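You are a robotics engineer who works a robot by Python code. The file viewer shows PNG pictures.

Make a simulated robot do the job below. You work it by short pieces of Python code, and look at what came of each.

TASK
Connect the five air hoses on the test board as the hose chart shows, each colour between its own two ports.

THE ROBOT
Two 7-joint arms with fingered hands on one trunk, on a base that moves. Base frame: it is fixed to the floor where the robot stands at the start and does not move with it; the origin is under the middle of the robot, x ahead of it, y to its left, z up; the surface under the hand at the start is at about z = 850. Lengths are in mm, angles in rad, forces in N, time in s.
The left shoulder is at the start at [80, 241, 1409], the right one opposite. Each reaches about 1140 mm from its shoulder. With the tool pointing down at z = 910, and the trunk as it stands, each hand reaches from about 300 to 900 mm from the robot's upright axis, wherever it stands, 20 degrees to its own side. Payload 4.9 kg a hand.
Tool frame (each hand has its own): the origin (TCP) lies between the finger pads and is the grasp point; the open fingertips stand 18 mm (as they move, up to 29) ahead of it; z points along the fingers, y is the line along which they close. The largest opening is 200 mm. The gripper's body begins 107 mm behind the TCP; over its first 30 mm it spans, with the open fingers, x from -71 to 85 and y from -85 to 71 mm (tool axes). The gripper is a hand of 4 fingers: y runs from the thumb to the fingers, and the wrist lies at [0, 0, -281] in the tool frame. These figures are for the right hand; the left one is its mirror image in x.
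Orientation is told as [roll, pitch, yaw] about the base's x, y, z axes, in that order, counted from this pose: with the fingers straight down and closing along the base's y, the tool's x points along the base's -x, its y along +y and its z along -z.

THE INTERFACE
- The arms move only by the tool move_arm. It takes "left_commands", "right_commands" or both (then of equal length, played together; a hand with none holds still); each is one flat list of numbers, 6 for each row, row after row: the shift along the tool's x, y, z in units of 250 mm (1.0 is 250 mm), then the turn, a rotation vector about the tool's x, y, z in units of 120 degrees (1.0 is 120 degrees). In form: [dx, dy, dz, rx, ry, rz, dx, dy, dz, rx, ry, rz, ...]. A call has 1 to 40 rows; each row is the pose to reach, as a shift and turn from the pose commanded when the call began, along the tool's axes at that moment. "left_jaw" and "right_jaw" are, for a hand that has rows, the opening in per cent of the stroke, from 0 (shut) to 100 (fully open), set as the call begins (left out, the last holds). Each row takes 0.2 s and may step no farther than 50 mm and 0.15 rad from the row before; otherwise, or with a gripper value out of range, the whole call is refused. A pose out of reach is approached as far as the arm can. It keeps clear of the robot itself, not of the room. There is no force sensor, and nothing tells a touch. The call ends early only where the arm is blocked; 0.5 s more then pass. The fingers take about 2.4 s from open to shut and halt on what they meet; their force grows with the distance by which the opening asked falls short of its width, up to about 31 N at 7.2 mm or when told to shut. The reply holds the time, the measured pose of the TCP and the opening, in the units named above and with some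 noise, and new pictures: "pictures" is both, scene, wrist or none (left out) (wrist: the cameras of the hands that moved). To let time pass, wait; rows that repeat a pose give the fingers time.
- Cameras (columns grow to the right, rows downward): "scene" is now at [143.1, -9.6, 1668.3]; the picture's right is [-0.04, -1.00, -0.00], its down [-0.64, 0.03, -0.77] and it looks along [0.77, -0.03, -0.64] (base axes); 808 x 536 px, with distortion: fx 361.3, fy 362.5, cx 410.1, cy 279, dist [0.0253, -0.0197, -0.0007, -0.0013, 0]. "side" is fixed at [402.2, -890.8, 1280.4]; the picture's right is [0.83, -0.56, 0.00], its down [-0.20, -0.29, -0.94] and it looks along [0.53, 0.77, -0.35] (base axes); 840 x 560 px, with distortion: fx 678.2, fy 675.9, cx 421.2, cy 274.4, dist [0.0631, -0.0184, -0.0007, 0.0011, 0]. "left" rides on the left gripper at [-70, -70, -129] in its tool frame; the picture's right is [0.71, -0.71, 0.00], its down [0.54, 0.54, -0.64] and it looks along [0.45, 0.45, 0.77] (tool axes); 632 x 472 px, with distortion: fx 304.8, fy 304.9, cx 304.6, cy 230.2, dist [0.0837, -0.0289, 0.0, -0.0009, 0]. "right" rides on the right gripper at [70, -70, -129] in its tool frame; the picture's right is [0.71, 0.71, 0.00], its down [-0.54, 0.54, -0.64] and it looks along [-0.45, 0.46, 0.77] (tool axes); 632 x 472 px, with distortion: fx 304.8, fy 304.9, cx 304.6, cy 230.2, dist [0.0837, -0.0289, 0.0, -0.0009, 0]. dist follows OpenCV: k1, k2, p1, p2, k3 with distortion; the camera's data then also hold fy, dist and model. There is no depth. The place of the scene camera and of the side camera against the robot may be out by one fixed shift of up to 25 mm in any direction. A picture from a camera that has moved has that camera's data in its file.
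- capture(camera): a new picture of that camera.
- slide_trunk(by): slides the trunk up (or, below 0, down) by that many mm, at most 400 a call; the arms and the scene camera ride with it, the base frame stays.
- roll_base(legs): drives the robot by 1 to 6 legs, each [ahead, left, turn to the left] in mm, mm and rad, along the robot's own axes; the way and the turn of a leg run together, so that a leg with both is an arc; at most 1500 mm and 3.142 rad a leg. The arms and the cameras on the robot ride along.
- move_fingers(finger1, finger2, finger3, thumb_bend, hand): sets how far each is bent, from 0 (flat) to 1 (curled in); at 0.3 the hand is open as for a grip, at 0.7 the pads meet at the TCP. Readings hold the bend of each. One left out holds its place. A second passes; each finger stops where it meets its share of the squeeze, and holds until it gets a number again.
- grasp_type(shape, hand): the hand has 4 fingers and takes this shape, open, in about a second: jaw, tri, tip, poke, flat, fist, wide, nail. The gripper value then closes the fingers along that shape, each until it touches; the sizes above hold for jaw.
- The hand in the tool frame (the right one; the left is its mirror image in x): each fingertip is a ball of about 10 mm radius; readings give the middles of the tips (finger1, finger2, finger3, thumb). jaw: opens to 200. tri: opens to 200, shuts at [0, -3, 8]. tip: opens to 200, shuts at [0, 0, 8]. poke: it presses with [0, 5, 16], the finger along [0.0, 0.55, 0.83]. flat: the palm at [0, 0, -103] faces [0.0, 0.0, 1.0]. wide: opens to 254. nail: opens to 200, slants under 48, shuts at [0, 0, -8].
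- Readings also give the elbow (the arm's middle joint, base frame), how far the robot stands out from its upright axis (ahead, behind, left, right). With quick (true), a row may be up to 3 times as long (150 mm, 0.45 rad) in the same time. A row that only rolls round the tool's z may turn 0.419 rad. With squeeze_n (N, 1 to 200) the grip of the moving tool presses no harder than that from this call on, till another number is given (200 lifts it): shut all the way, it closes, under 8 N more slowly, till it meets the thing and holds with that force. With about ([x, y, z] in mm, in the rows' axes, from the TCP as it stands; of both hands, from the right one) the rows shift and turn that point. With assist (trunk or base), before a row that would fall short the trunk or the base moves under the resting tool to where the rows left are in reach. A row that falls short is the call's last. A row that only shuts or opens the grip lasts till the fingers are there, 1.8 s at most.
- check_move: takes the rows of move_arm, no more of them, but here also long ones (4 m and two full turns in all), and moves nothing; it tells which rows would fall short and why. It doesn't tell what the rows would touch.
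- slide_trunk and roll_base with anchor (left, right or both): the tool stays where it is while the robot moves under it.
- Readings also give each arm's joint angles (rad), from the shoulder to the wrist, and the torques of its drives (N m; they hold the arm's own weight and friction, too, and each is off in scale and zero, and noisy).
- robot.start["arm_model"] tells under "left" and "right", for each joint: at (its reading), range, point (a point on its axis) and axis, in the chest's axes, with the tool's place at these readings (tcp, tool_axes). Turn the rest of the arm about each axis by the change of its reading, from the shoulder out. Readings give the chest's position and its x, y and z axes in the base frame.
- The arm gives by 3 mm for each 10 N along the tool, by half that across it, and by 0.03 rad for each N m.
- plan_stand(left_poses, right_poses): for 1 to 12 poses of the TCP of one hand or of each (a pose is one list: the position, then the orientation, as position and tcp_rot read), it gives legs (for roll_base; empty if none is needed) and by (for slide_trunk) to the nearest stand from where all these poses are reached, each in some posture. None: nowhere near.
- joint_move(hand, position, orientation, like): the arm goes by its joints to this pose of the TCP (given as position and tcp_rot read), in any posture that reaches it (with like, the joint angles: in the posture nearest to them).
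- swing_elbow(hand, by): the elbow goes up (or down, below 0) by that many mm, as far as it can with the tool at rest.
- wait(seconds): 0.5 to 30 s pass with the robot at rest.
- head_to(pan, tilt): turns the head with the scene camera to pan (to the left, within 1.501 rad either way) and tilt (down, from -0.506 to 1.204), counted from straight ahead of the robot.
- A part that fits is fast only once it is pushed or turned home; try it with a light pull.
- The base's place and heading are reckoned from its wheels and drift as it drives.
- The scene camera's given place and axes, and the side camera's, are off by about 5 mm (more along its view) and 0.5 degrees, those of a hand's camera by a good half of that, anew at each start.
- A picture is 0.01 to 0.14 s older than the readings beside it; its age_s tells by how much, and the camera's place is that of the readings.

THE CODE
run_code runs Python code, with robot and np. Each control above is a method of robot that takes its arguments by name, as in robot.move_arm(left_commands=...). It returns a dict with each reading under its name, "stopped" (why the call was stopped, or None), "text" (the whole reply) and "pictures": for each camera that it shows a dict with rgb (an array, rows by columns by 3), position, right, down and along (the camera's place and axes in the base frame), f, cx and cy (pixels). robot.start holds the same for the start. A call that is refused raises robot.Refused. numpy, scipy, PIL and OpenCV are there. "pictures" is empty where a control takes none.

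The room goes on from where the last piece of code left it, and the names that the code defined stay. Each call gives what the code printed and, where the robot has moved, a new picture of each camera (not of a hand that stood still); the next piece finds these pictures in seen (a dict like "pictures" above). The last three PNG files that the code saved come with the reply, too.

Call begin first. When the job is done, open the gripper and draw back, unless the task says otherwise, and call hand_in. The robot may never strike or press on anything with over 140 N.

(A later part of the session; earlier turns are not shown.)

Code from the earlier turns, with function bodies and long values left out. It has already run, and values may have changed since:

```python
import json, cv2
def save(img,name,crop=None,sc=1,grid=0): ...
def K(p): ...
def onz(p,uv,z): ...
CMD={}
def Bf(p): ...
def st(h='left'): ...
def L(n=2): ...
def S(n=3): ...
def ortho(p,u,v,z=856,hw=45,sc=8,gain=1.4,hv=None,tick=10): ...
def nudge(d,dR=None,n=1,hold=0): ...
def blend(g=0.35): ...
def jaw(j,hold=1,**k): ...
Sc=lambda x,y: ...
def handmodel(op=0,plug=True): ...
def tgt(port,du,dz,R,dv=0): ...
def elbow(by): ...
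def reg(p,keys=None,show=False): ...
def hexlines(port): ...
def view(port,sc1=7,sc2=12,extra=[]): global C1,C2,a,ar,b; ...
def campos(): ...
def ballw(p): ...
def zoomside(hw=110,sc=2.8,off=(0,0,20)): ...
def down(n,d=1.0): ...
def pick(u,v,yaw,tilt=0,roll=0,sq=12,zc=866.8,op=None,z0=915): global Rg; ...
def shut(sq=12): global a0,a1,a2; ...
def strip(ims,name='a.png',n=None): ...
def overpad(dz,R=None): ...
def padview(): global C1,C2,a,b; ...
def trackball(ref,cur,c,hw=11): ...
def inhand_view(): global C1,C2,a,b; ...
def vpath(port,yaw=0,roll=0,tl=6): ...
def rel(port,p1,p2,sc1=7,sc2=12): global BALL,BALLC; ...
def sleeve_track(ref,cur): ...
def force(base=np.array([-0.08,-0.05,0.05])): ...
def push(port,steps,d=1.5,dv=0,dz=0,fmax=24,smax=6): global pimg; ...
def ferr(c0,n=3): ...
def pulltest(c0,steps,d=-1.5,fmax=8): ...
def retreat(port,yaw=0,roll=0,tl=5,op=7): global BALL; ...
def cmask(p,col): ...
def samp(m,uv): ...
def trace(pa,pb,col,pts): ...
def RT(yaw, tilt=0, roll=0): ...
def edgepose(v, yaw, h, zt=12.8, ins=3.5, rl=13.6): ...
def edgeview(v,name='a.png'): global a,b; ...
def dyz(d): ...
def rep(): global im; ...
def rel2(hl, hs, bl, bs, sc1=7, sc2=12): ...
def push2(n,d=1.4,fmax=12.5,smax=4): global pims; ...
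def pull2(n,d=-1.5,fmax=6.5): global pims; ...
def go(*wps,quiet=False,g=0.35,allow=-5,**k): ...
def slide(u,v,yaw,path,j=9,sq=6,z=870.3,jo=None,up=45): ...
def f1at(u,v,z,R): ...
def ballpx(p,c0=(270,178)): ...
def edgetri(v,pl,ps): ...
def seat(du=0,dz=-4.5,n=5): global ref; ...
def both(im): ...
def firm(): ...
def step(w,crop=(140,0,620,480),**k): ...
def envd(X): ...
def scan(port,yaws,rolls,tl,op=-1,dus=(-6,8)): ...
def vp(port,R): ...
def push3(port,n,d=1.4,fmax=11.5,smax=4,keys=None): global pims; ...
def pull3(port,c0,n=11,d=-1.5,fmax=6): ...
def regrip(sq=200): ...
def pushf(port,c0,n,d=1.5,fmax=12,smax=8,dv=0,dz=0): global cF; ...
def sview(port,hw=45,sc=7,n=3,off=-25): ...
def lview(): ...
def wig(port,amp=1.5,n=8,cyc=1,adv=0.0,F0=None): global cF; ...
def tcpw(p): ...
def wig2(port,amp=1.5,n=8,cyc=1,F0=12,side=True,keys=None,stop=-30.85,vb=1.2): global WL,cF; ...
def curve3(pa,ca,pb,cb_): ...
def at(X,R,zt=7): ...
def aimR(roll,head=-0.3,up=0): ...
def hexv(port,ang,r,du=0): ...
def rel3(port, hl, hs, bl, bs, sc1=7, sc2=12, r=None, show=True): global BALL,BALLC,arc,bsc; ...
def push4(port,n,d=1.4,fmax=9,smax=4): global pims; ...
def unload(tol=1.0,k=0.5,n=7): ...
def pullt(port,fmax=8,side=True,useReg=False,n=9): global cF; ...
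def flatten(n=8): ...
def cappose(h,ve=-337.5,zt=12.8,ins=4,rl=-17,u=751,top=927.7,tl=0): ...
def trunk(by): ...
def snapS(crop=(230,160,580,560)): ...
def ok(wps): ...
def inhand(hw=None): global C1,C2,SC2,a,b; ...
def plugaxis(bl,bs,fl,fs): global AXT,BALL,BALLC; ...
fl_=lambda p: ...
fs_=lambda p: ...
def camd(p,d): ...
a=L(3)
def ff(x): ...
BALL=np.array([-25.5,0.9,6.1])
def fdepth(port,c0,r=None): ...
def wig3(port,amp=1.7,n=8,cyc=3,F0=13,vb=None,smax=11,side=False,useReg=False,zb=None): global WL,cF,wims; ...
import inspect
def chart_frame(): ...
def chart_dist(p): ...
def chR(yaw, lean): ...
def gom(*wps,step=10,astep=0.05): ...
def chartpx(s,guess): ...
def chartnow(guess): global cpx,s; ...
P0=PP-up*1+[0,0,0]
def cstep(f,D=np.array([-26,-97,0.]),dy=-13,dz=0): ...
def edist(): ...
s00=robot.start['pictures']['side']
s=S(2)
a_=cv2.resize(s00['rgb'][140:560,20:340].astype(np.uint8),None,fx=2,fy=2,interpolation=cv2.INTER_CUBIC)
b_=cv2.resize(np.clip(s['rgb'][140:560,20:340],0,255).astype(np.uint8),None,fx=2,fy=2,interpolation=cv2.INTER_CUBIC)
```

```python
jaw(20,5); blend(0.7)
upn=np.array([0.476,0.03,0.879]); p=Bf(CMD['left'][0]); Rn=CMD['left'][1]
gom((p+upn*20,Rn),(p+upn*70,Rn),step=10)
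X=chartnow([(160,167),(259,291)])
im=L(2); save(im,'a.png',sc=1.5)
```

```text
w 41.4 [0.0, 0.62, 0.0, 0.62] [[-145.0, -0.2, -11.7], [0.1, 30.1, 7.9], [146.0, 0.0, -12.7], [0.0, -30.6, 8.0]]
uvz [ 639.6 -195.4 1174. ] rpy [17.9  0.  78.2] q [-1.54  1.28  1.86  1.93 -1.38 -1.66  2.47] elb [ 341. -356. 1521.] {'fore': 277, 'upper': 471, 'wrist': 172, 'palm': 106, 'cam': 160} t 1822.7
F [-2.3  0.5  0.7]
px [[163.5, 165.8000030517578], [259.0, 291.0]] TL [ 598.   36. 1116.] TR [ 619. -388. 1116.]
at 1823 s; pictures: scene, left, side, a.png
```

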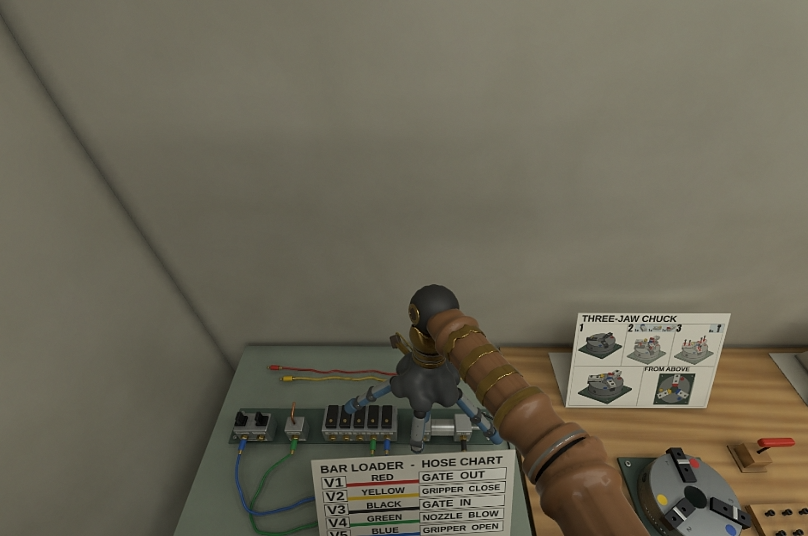

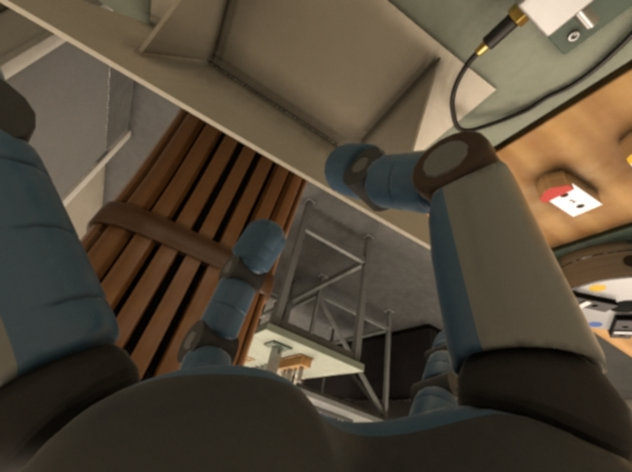

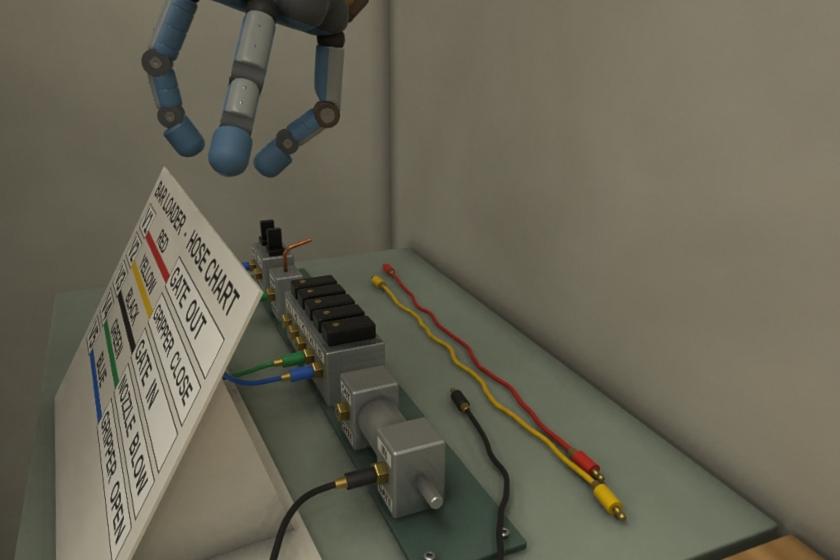

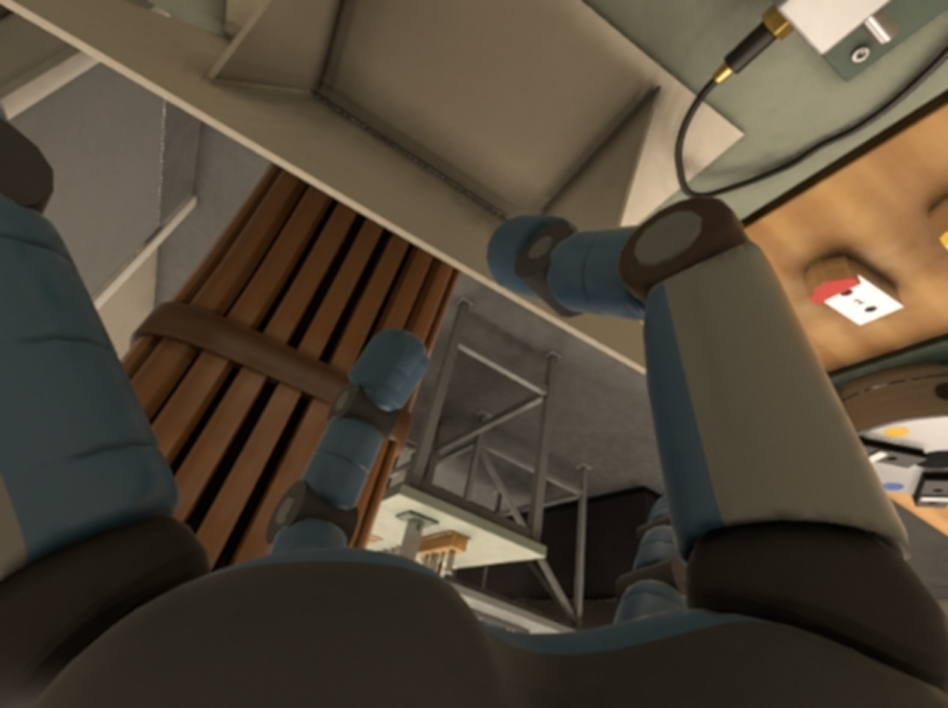

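```python
CHP=[np.array([598.,36.]),np.array([619.,-388.])]
go(((740,-190,1200),RT(84,0,-8)),((850,-185,1190),90),step=25)
trunk(-120)
jaw(10,2)
go(((872,-185,960),90),step=25)
im=L(3); save(ortho(im,875,-180,857),'a.png'); print(edist())
```

```text
uvz [ 850.8 -184.9 1191.7] rpy [ 0.2 -0.2 89.9] q [-1.25  1.27  1.71  1.66 -1.26 -1.47  2.69] elb [ 460. -323. 1531.] {'fore': 333, 'upper': 373, 'wrist': 293, 'palm': 238, 'cam': 344} t 1825.6
trunk -120 [ 849.5 -184.8 1072.7] None
w 19.7 [0.0, 0.67, 0.0, 0.66] [[-146.3, 0.2, -12.8], [-0.4, 18.3, 6.9], [143.8, -1.0, -11.2], [0.0, -18.9, 7.9]]
uvz [ 872.9 -185.7  959.2] rpy [-0.2  0.2 89.8] q [-1.17  1.16  1.78  1.44 -1.17 -1.32  2.76] elb [ 484. -289. 1358.] {'fore': 141, 'upper': 208, 'wrist': 214, 'palm': 186, 'cam': 306} t 1832.4
299
at 1832 s; pictures: scene, right, left, side, a.png
```

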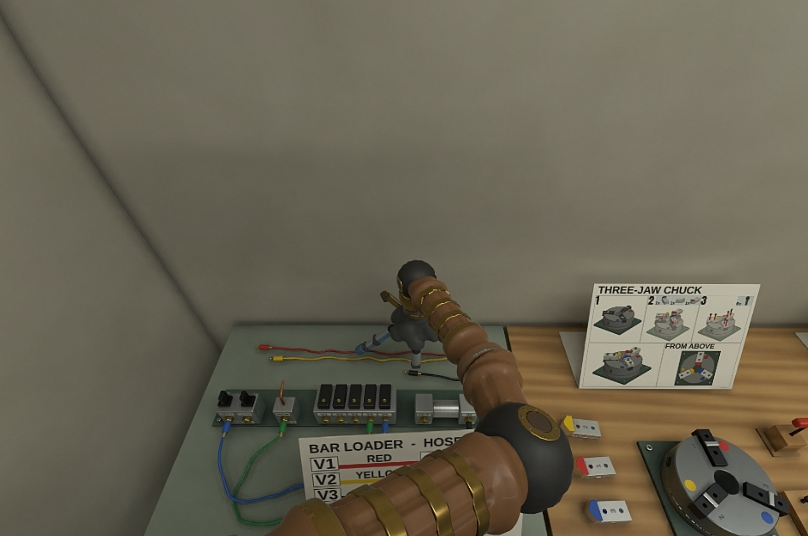

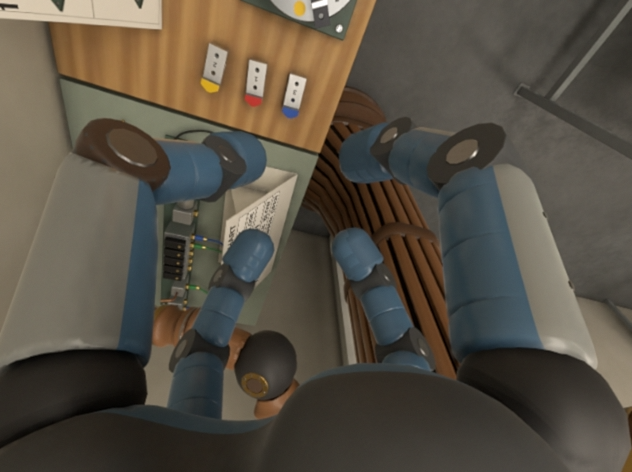

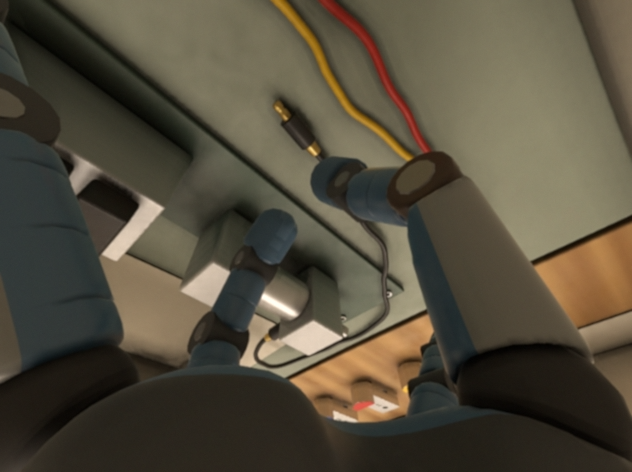

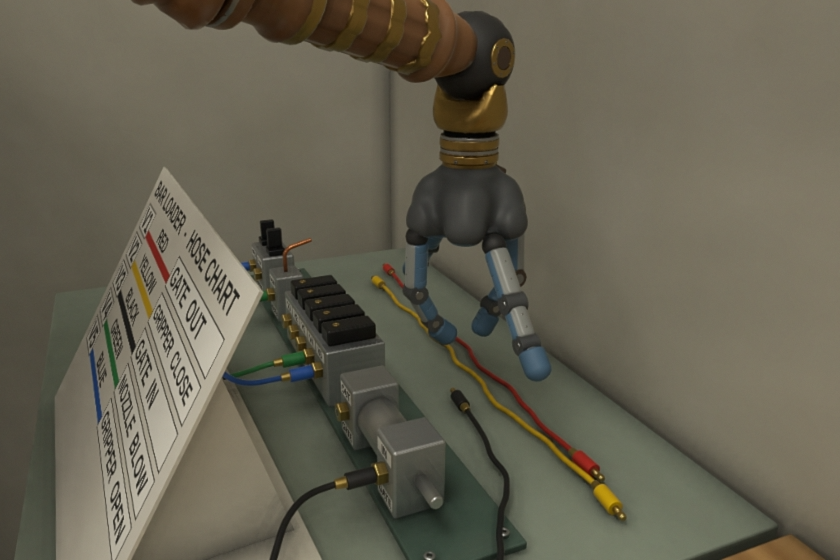

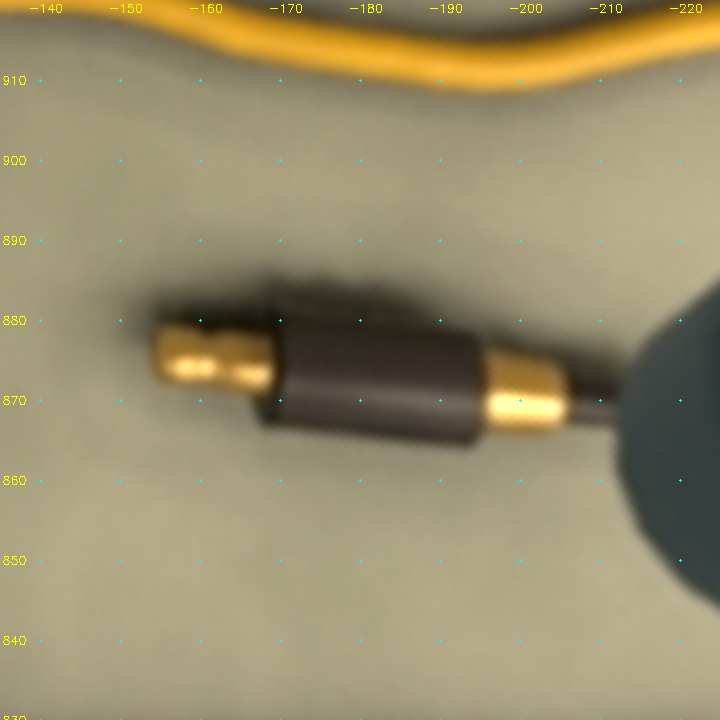

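```python
pick(872.8,-182.8,84.5)
a0=L(2); save(np.hstack([ortho(a0,873,-182,857,hw=35),cv2.resize(np.clip(a0['rgb'][130:270,230:370]*1.25,0,255).astype(np.uint8),(560,560),interpolation=cv2.INTER_CUBIC)]),'a.png')
```

```text
uvz [ 873.4 -181.9  869.9] rpy [-0.2 -0.3 84.5] q [-1.11  1.05  1.81  1.25 -1.12 -1.21  2.75] elb [ 497. -256. 1313.] {'fore': 81, 'upper': 163, 'wrist': 216, 'palm': 214, 'cam': 334} t 1837.0
[[-145.4, 0.5, -11.8], [0.0, 18.3, 7.8], [142.7, 0.1, -11.0], [0.2, -18.9, 7.5]]
at 1837 s; pictures: scene, left, side, a.png
```

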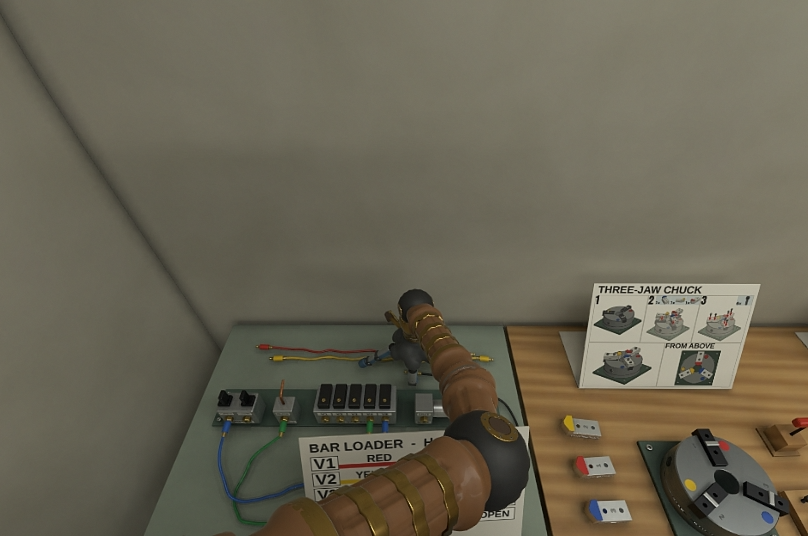

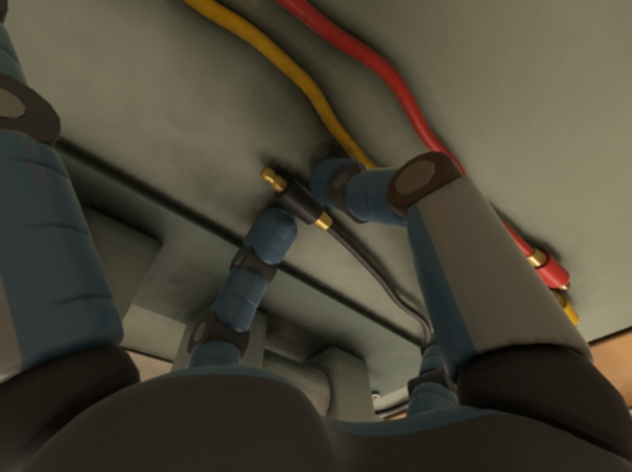

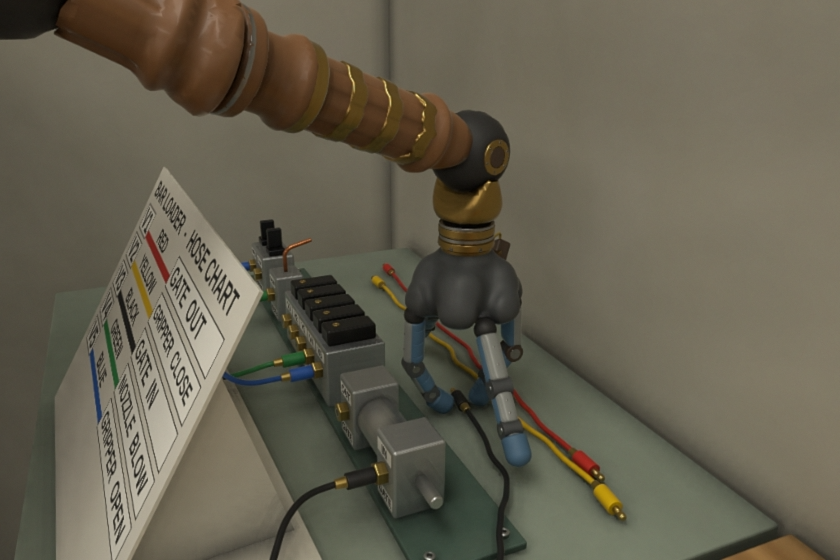

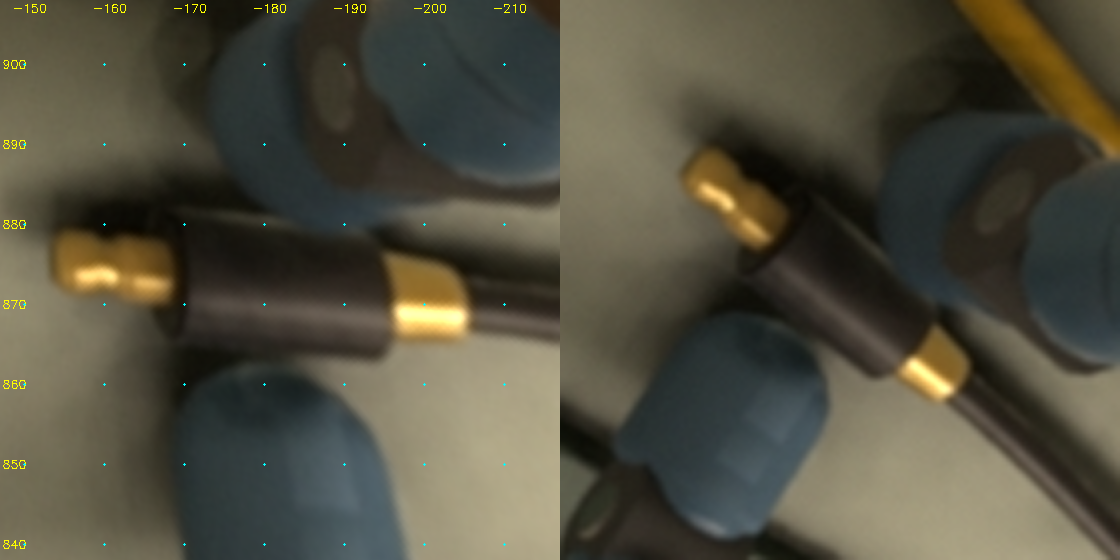

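```python
shut(); st()
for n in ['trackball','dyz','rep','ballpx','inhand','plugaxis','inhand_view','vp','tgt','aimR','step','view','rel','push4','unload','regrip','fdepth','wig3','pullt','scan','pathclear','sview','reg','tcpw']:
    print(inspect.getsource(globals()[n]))
```

```text
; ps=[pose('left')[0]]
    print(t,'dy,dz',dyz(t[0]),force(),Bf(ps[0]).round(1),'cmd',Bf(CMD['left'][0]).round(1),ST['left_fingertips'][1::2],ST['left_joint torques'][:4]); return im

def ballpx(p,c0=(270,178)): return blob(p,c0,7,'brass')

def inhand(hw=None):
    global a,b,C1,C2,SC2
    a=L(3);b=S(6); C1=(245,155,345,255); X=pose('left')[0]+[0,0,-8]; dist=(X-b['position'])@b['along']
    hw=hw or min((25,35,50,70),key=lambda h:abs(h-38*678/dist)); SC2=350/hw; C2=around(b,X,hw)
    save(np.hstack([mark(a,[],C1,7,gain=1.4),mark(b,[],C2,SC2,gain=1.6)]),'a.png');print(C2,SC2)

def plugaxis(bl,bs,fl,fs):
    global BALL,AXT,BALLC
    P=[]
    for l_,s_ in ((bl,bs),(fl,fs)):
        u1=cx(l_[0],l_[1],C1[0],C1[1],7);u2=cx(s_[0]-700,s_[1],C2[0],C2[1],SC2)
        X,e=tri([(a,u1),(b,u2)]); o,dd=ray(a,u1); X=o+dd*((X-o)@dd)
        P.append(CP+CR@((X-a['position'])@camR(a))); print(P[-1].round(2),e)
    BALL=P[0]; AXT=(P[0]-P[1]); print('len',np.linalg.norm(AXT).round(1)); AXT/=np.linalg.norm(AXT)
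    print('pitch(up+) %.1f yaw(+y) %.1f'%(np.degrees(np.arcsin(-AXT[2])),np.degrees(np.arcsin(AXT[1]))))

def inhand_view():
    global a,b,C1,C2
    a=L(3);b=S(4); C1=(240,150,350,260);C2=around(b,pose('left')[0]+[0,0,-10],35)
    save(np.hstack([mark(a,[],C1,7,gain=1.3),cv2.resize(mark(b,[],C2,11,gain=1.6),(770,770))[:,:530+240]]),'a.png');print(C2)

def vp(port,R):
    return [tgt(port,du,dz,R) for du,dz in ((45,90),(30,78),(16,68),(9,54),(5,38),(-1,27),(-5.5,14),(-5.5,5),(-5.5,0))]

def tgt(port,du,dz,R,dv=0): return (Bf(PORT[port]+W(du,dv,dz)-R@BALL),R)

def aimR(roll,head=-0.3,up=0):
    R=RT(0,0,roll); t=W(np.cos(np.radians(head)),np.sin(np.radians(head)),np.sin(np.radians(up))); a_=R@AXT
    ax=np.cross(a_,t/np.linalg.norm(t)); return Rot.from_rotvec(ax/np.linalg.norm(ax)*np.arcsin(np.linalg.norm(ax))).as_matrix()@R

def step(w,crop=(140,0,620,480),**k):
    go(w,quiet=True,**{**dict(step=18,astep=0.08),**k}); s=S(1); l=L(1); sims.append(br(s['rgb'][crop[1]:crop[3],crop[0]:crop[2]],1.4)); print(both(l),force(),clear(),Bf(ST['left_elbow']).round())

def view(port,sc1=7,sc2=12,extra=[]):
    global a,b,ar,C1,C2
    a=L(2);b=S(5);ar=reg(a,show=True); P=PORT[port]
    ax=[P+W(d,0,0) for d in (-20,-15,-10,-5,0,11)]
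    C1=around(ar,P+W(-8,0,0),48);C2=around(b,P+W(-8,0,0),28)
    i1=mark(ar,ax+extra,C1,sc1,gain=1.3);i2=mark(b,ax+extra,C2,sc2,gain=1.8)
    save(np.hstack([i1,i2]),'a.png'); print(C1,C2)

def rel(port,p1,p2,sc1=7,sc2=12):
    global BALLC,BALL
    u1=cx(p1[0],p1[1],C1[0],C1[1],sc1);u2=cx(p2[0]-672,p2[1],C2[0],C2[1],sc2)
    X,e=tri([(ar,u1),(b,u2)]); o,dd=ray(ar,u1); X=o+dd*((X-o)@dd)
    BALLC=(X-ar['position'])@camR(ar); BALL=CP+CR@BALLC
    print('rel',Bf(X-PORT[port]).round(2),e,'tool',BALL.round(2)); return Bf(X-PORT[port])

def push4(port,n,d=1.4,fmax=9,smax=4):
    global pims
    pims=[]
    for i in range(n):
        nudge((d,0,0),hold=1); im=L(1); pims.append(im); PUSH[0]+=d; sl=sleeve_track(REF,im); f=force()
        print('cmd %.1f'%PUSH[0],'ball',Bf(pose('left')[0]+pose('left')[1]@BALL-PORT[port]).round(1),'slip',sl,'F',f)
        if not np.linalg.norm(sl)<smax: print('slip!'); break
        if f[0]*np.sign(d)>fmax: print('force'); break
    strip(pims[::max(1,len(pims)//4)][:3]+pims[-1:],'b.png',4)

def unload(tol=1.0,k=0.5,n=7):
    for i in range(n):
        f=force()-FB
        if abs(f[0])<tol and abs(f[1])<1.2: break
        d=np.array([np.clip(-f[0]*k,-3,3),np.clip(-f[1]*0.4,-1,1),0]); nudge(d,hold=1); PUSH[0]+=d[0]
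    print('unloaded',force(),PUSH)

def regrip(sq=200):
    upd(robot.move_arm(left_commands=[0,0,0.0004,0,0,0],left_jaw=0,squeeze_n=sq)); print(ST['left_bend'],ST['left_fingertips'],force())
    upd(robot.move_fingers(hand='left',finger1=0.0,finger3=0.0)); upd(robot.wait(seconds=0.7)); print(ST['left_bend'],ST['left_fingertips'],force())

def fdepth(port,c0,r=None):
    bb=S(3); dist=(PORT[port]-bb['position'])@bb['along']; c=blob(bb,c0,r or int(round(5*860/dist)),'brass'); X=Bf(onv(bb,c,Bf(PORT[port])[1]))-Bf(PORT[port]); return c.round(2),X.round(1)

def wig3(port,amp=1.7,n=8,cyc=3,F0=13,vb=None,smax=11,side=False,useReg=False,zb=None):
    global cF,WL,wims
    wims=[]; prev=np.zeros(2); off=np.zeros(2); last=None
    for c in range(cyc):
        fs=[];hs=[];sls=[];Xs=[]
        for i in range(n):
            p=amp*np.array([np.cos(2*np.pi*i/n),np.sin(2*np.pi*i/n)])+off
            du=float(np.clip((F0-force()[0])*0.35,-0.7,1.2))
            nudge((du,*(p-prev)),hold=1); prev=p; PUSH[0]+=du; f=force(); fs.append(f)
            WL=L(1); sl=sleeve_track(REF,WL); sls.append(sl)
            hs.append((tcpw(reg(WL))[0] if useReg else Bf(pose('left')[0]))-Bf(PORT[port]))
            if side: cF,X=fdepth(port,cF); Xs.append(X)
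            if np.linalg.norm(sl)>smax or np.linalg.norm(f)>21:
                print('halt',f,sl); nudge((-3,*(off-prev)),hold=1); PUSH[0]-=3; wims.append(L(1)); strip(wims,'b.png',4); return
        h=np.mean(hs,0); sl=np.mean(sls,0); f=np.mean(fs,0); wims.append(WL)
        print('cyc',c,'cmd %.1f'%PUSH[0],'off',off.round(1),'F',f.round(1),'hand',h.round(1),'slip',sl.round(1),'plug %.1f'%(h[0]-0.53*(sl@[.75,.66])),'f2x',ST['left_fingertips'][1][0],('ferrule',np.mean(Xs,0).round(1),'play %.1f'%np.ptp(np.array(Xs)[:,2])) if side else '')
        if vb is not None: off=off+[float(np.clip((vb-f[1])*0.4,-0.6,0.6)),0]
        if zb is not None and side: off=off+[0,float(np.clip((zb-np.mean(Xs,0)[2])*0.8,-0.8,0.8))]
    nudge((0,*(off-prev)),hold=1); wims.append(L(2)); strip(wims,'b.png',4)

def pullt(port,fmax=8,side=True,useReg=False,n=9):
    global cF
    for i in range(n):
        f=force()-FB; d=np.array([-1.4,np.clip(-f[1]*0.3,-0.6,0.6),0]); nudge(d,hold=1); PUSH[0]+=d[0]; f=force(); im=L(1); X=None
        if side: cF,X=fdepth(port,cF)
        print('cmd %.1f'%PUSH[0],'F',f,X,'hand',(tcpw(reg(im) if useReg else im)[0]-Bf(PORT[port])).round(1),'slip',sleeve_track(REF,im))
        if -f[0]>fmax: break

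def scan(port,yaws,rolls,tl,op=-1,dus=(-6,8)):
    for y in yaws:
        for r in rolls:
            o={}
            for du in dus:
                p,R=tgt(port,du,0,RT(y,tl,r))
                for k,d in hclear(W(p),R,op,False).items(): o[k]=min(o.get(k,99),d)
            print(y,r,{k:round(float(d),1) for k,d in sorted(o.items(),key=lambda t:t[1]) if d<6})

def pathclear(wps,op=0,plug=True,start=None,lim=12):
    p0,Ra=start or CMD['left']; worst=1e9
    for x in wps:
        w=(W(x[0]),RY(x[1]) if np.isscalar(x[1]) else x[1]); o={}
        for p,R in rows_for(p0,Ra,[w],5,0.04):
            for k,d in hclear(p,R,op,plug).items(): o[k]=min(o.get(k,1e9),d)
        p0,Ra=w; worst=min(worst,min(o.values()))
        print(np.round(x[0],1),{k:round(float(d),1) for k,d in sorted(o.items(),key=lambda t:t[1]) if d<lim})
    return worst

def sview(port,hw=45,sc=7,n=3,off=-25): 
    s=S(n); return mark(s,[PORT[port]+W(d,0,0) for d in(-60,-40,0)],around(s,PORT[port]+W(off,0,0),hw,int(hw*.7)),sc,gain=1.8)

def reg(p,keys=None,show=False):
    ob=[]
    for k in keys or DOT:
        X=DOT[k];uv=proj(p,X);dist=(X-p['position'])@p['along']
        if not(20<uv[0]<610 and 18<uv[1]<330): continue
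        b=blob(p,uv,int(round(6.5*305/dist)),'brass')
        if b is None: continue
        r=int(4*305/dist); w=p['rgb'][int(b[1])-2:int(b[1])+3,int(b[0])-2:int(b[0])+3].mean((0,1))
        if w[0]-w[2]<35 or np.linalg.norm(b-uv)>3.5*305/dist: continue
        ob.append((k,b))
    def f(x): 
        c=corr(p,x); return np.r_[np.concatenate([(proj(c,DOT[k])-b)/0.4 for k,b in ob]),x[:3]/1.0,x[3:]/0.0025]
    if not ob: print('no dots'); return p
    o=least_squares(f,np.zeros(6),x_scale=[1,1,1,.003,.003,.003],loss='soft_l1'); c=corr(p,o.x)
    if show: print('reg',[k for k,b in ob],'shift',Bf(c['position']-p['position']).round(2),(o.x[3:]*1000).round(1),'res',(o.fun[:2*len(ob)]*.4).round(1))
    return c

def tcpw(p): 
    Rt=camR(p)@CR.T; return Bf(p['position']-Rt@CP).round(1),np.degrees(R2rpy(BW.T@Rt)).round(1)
at 1841 s; pictures: scene, left, side, a.png
```

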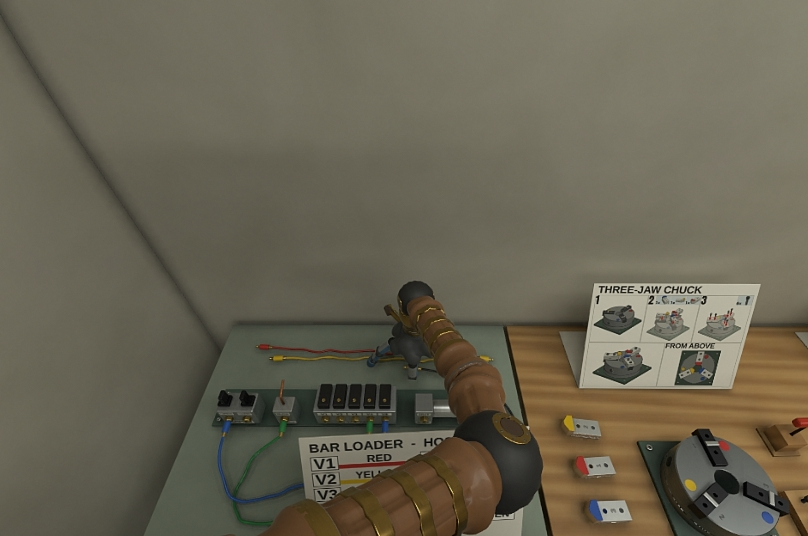

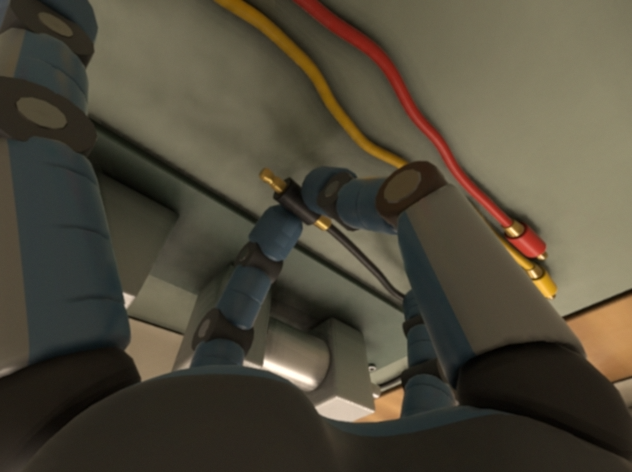

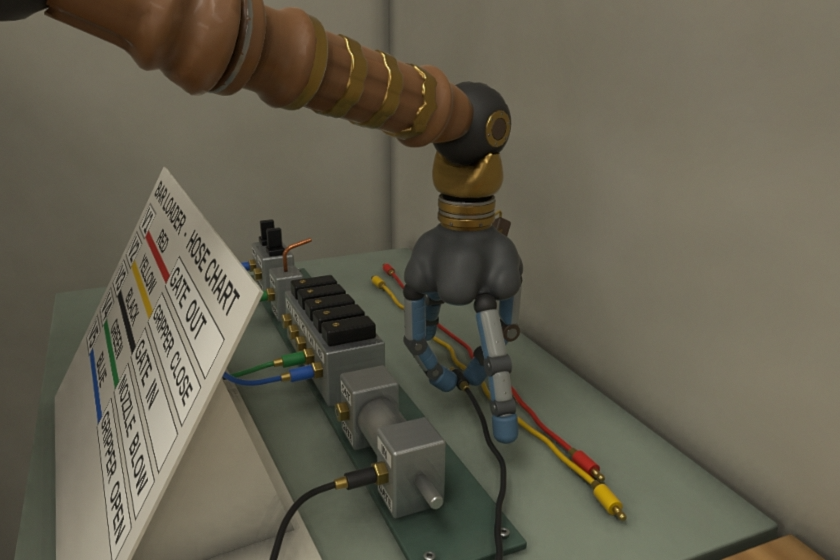

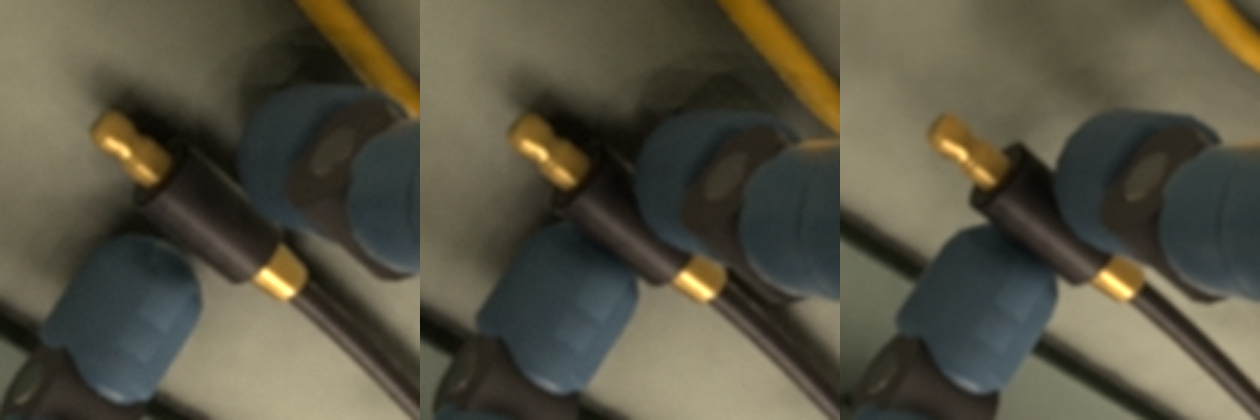

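```python
ref=L(2); cb=(266,174); cf=(324,222)
flatten(); print(both(L(2)))
go(((850,-165,905),RT(90,0,-10)),edgepose(-161,90,16,rl=17),edgepose(-161,90,4,rl=17),step=10)
edgeview(-161); print(both(a),force())
```

```text
[0.0, 0.69, 0.0, 0.68] [[-140.2, 0.5, -9.8], [-0.1, 14.8, 7.1], [141.1, -0.4, -11.3], [0.0, -13.1, 6.3]]
(array([-0.03, -0.07]), array([0.02, 0.06]))
uvz [ 820.5 -160.8  880.6] rpy [16.9 -0.2 90. ] q [-1.    1.08  1.83  1.17 -1.27 -1.45  2.85] elb [ 529. -237. 1325.] {'fore': 101, 'upper': 156, 'wrist': 226, 'palm': 199, 'cam': 318} t 1851.0
(array([-0.22, -1.24]), array([0.17, 0.02])) [-1.6 -0.2  0.5]
at 1851 s; pictures: scene, left, side, a.png
```

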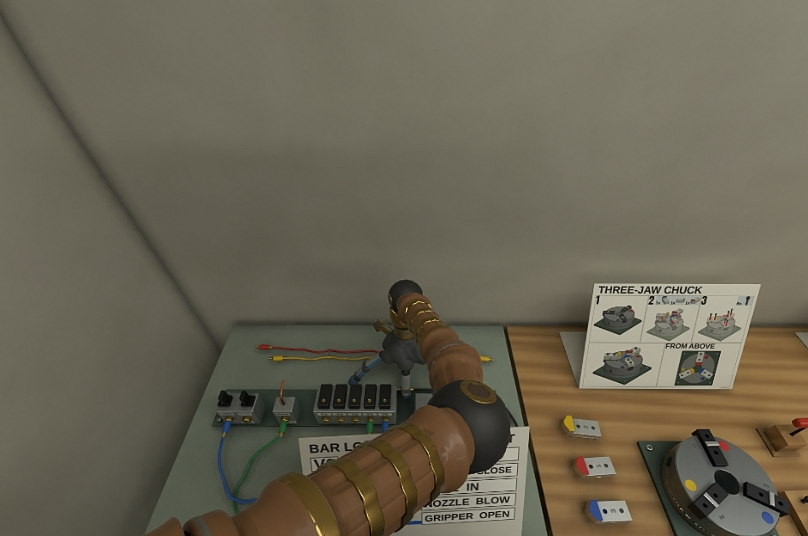

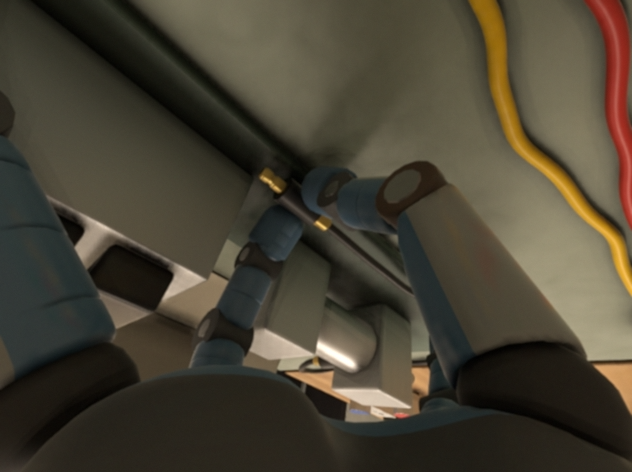

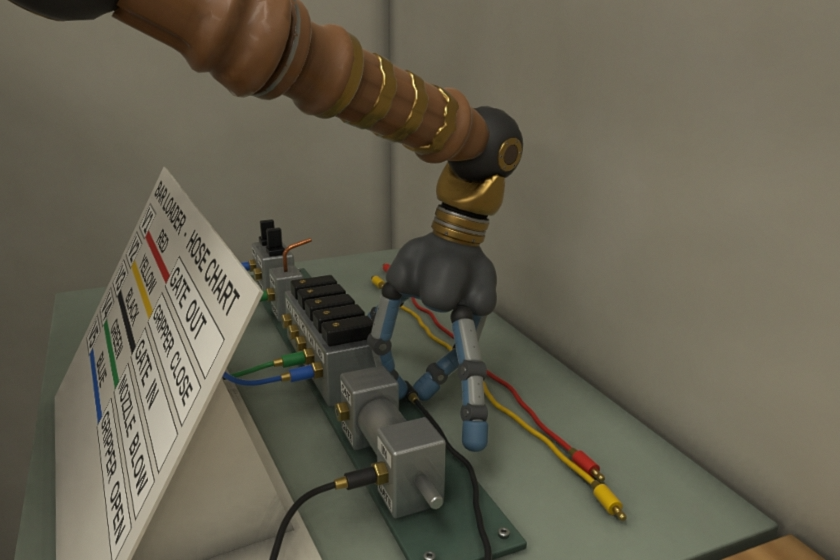

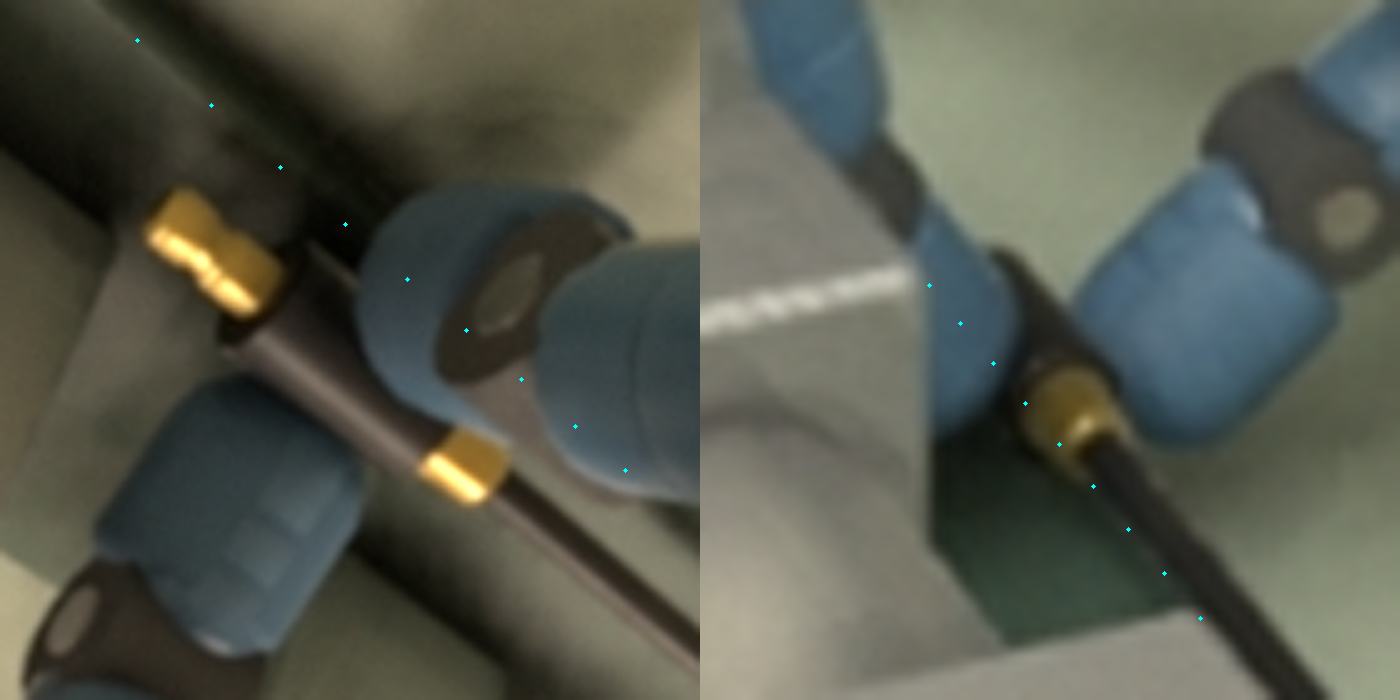

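```python
ims=seat(du=0.5,dz=-4,n=7)
```

```text
(array([0.08, 0.04]), 1.0) dy,dz [-0.08 -0.15] [-1.7  0.4  0.5] [ 821.6 -161.   876.4] cmd [ 821.  -160.9  877. ] [[-0.1, 14.5, 6.5], [0.0, -13.1, 6.3]] [-1.34, 31.16, -10.58, 2.31]
(array([ 1.12, -0.79]), 0.99) dy,dz [-0.95 -0.35] [-2.   0.1  0.6] [ 821.7 -161.2  876.6] cmd [ 821.  -160.9  877. ] [[0.4, 14.7, 8.0], [-0.2, -15.5, 7.1]] [-0.53, 30.88, -10.8, 1.76]
(array([ 0.83, -0.63]), 0.99) dy,dz [-0.7 -0.2] [-2.2  0.2  0.7] [ 821.  -160.9  875.3] cmd [ 820.6 -160.9  875.7] [[0.4, 14.7, 8.0], [-0.2, -15.5, 7.1]] [-0.54, 29.62, -9.51, 1.87]
(array([0.35, 0.36]), 0.99) dy,dz [-0.39 -0.87] [-2.2  0.4  0.7] [ 820.4 -162.1  875.2] cmd [ 820.2 -160.9  874.3] [[0.4, 14.7, 8.0], [0.1, -13.7, 6.7]] [-0.86, 28.82, -9.03, 1.92]
(array([-0.5 ,  1.58]), 0.99) dy,dz [ 0.22 -1.38] [-1.2 -0.   0.4] [ 819.5 -161.3  875.7] cmd [ 819.8 -160.9  873. ] [[0.3, 16.1, 8.0], [0.6, -14.3, 6.2]] [-1.32, 27.33, -7.58, 1.14]
(array([-1.37,  3.18]), 0.99) dy,dz [ 0.8  -2.35] [-0.3  0.1  0.1] [ 818.6 -161.2  874.4] cmd [ 819.4 -160.9  871.7] [[0.3, 16.1, 8.0], [-0.2, -13.6, 6.9]] [-0.34, 28.33, -8.65, 1.58]
(array([-1.35,  4.03]), 0.99) dy,dz [ 0.64 -3.44] [-0.5 -0.3  0.2] [ 818.7 -163.4  873.8] cmd [ 819.  -160.9  870.3] [[0.3, 16.1, 8.0], [-0.2, -13.6, 6.9]] [-0.89, 27.9, -8.58, 0.75]
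(array([-2.14,  4.8 ]), 0.99) dy,dz [ 1.28 -3.46] [ 0.9  0.6 -0.3] [ 819.1 -163.5  873.4] cmd [ 818.6 -160.9  869. ] [[-0.2, 17.0, 8.1], [-0.2, -13.6, 6.9]] [0.28, 25.68, -8.7, 0.01]
(array([-2.46,  4.77]), 0.99) dy,dz [ 1.59 -3.04] [ 0.2 -0.2 -0.1] [ 819.1 -163.7  873.4] cmd [ 818.2 -160.9  867.6] [[-0.2, 17.0, 8.1], [-0.2, -13.6, 6.9]] [-1.09, 25.88, -6.23, 0.36]
at 1860 s; pictures: scene, left, side, b.png
```

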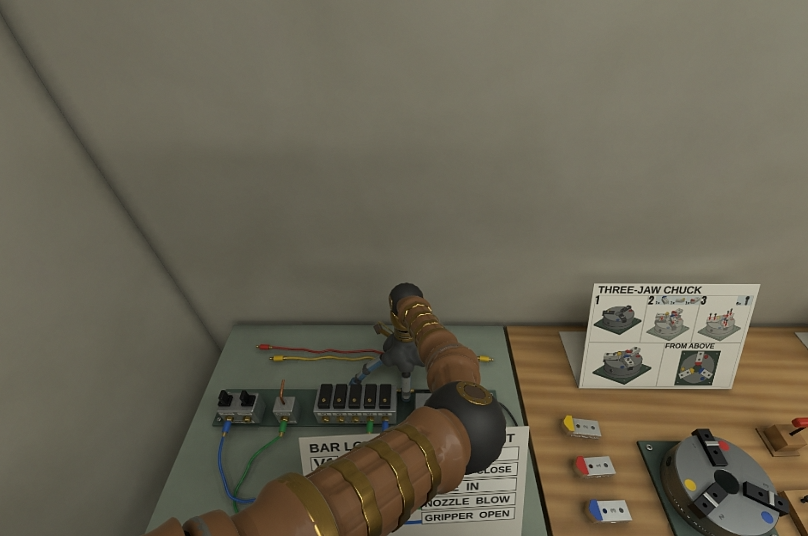

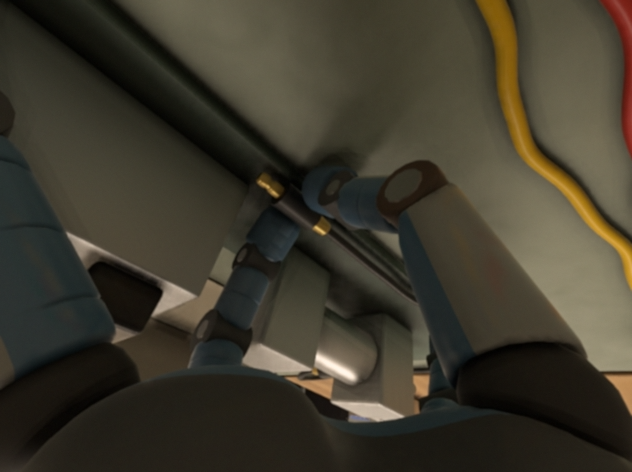

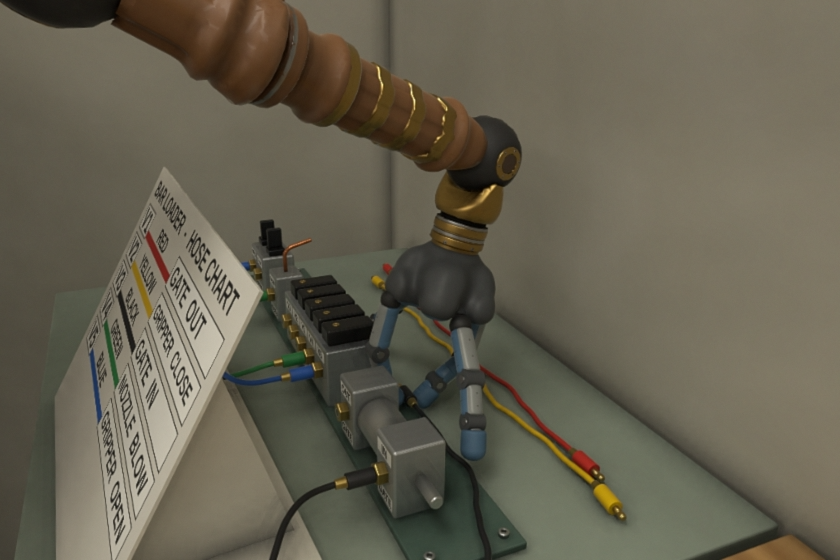

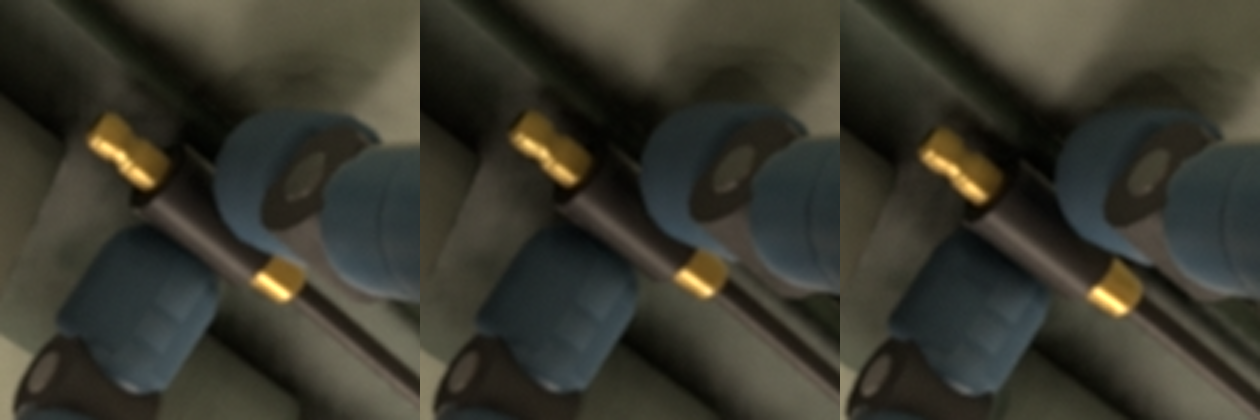

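```python
nudge((0,0,2.5),hold=1); firm(); st(); a=L(2); strip([ims[0],a])
```

```text
w 13.3 [0.18, 0.69, 0.17, 0.67] [[-124.8, 0.8, 3.1], [-0.1, 14.0, 6.8], [129.0, -0.1, -0.2], [0.1, -13.0, 7.1]]
(array([-0.19, -4.5 ]), array([-0.77, -3.29]))
(array([ 0.18, -3.23]), array([-0.97, -3.43]))
[0.0, 0.69, 0.04, 0.67] [[-140.4, -0.1, -10.0], [-0.1, 14.0, 6.8], [140.4, 0.4, -9.9], [0.1, -13.0, 7.1]]
(array([ 0.14, -3.33]), array([-0.86, -3.4 ]))
uvz [ 825.1 -160.9  908.5] rpy [17.  -0.1 90. ] q [-1.02  1.1   1.8   1.22 -1.28 -1.5   2.83] elb [ 529. -246. 1336.] {'fore': 116, 'upper': 166, 'wrist': 223, 'palm': 193, 'cam': 313} t 1869.3
at 1869 s; pictures: scene, left, side, a.png
```

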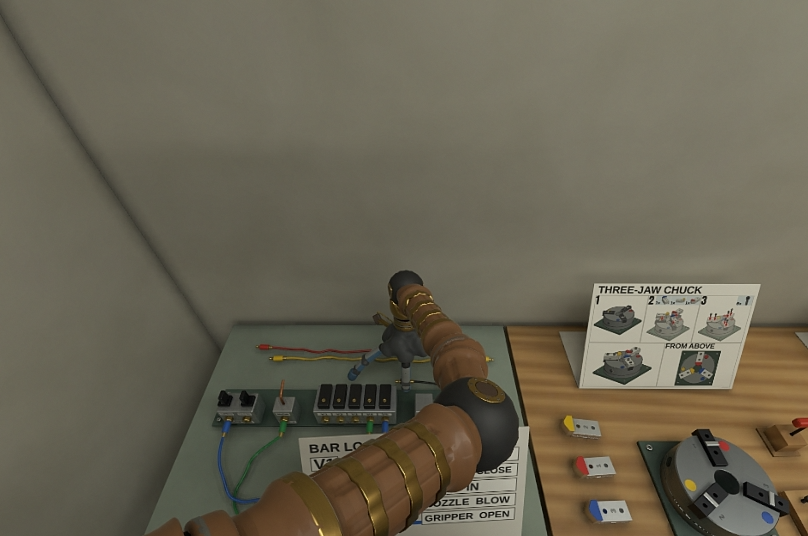

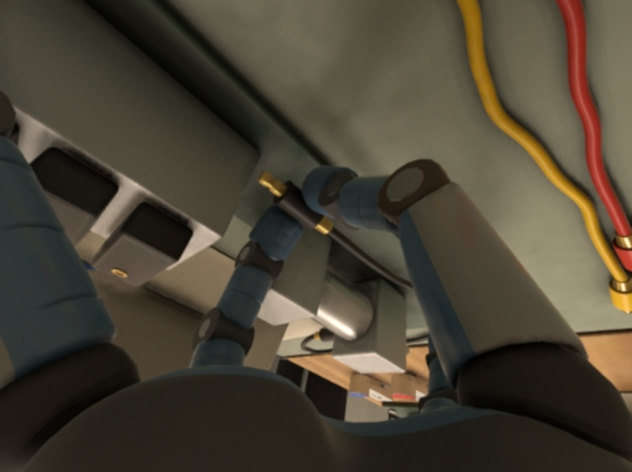

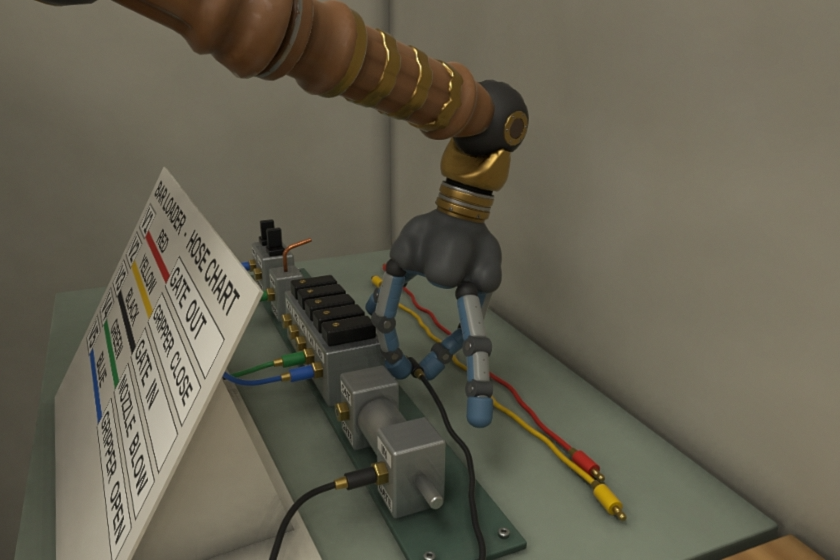

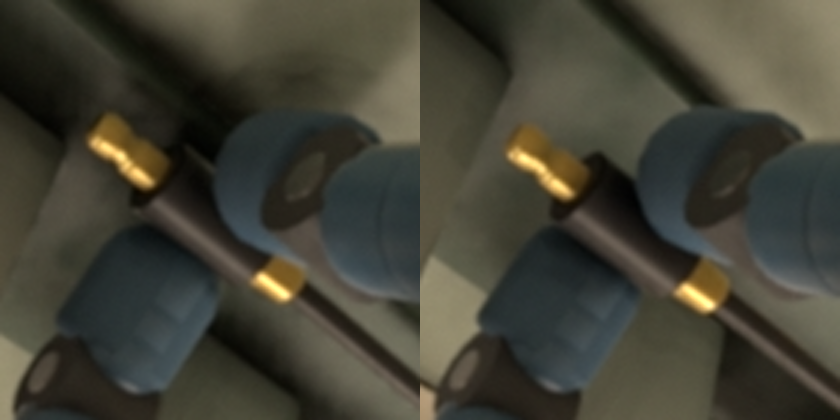

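```python
print('prev BALL',BALL,AXT)
go(((850,-175,950),90),step=12)
inhand()
```

```text
prev BALL [-25.5   0.9   6.1] [-0.999  0.029  0.03 ]
uvz [ 849.6 -175.8  950.6] rpy [-0.1 -0.1 90.1] q [-1.21  1.14  1.81  1.51 -1.13 -1.32  2.74] elb [ 469. -295. 1349.] {'fore': 126, 'upper': 208, 'wrist': 193, 'palm': 167, 'cam': 286} t 1870.8
(405, 300, 475, 370) 10.0
at 1871 s; pictures: scene, left, side, a.png
```

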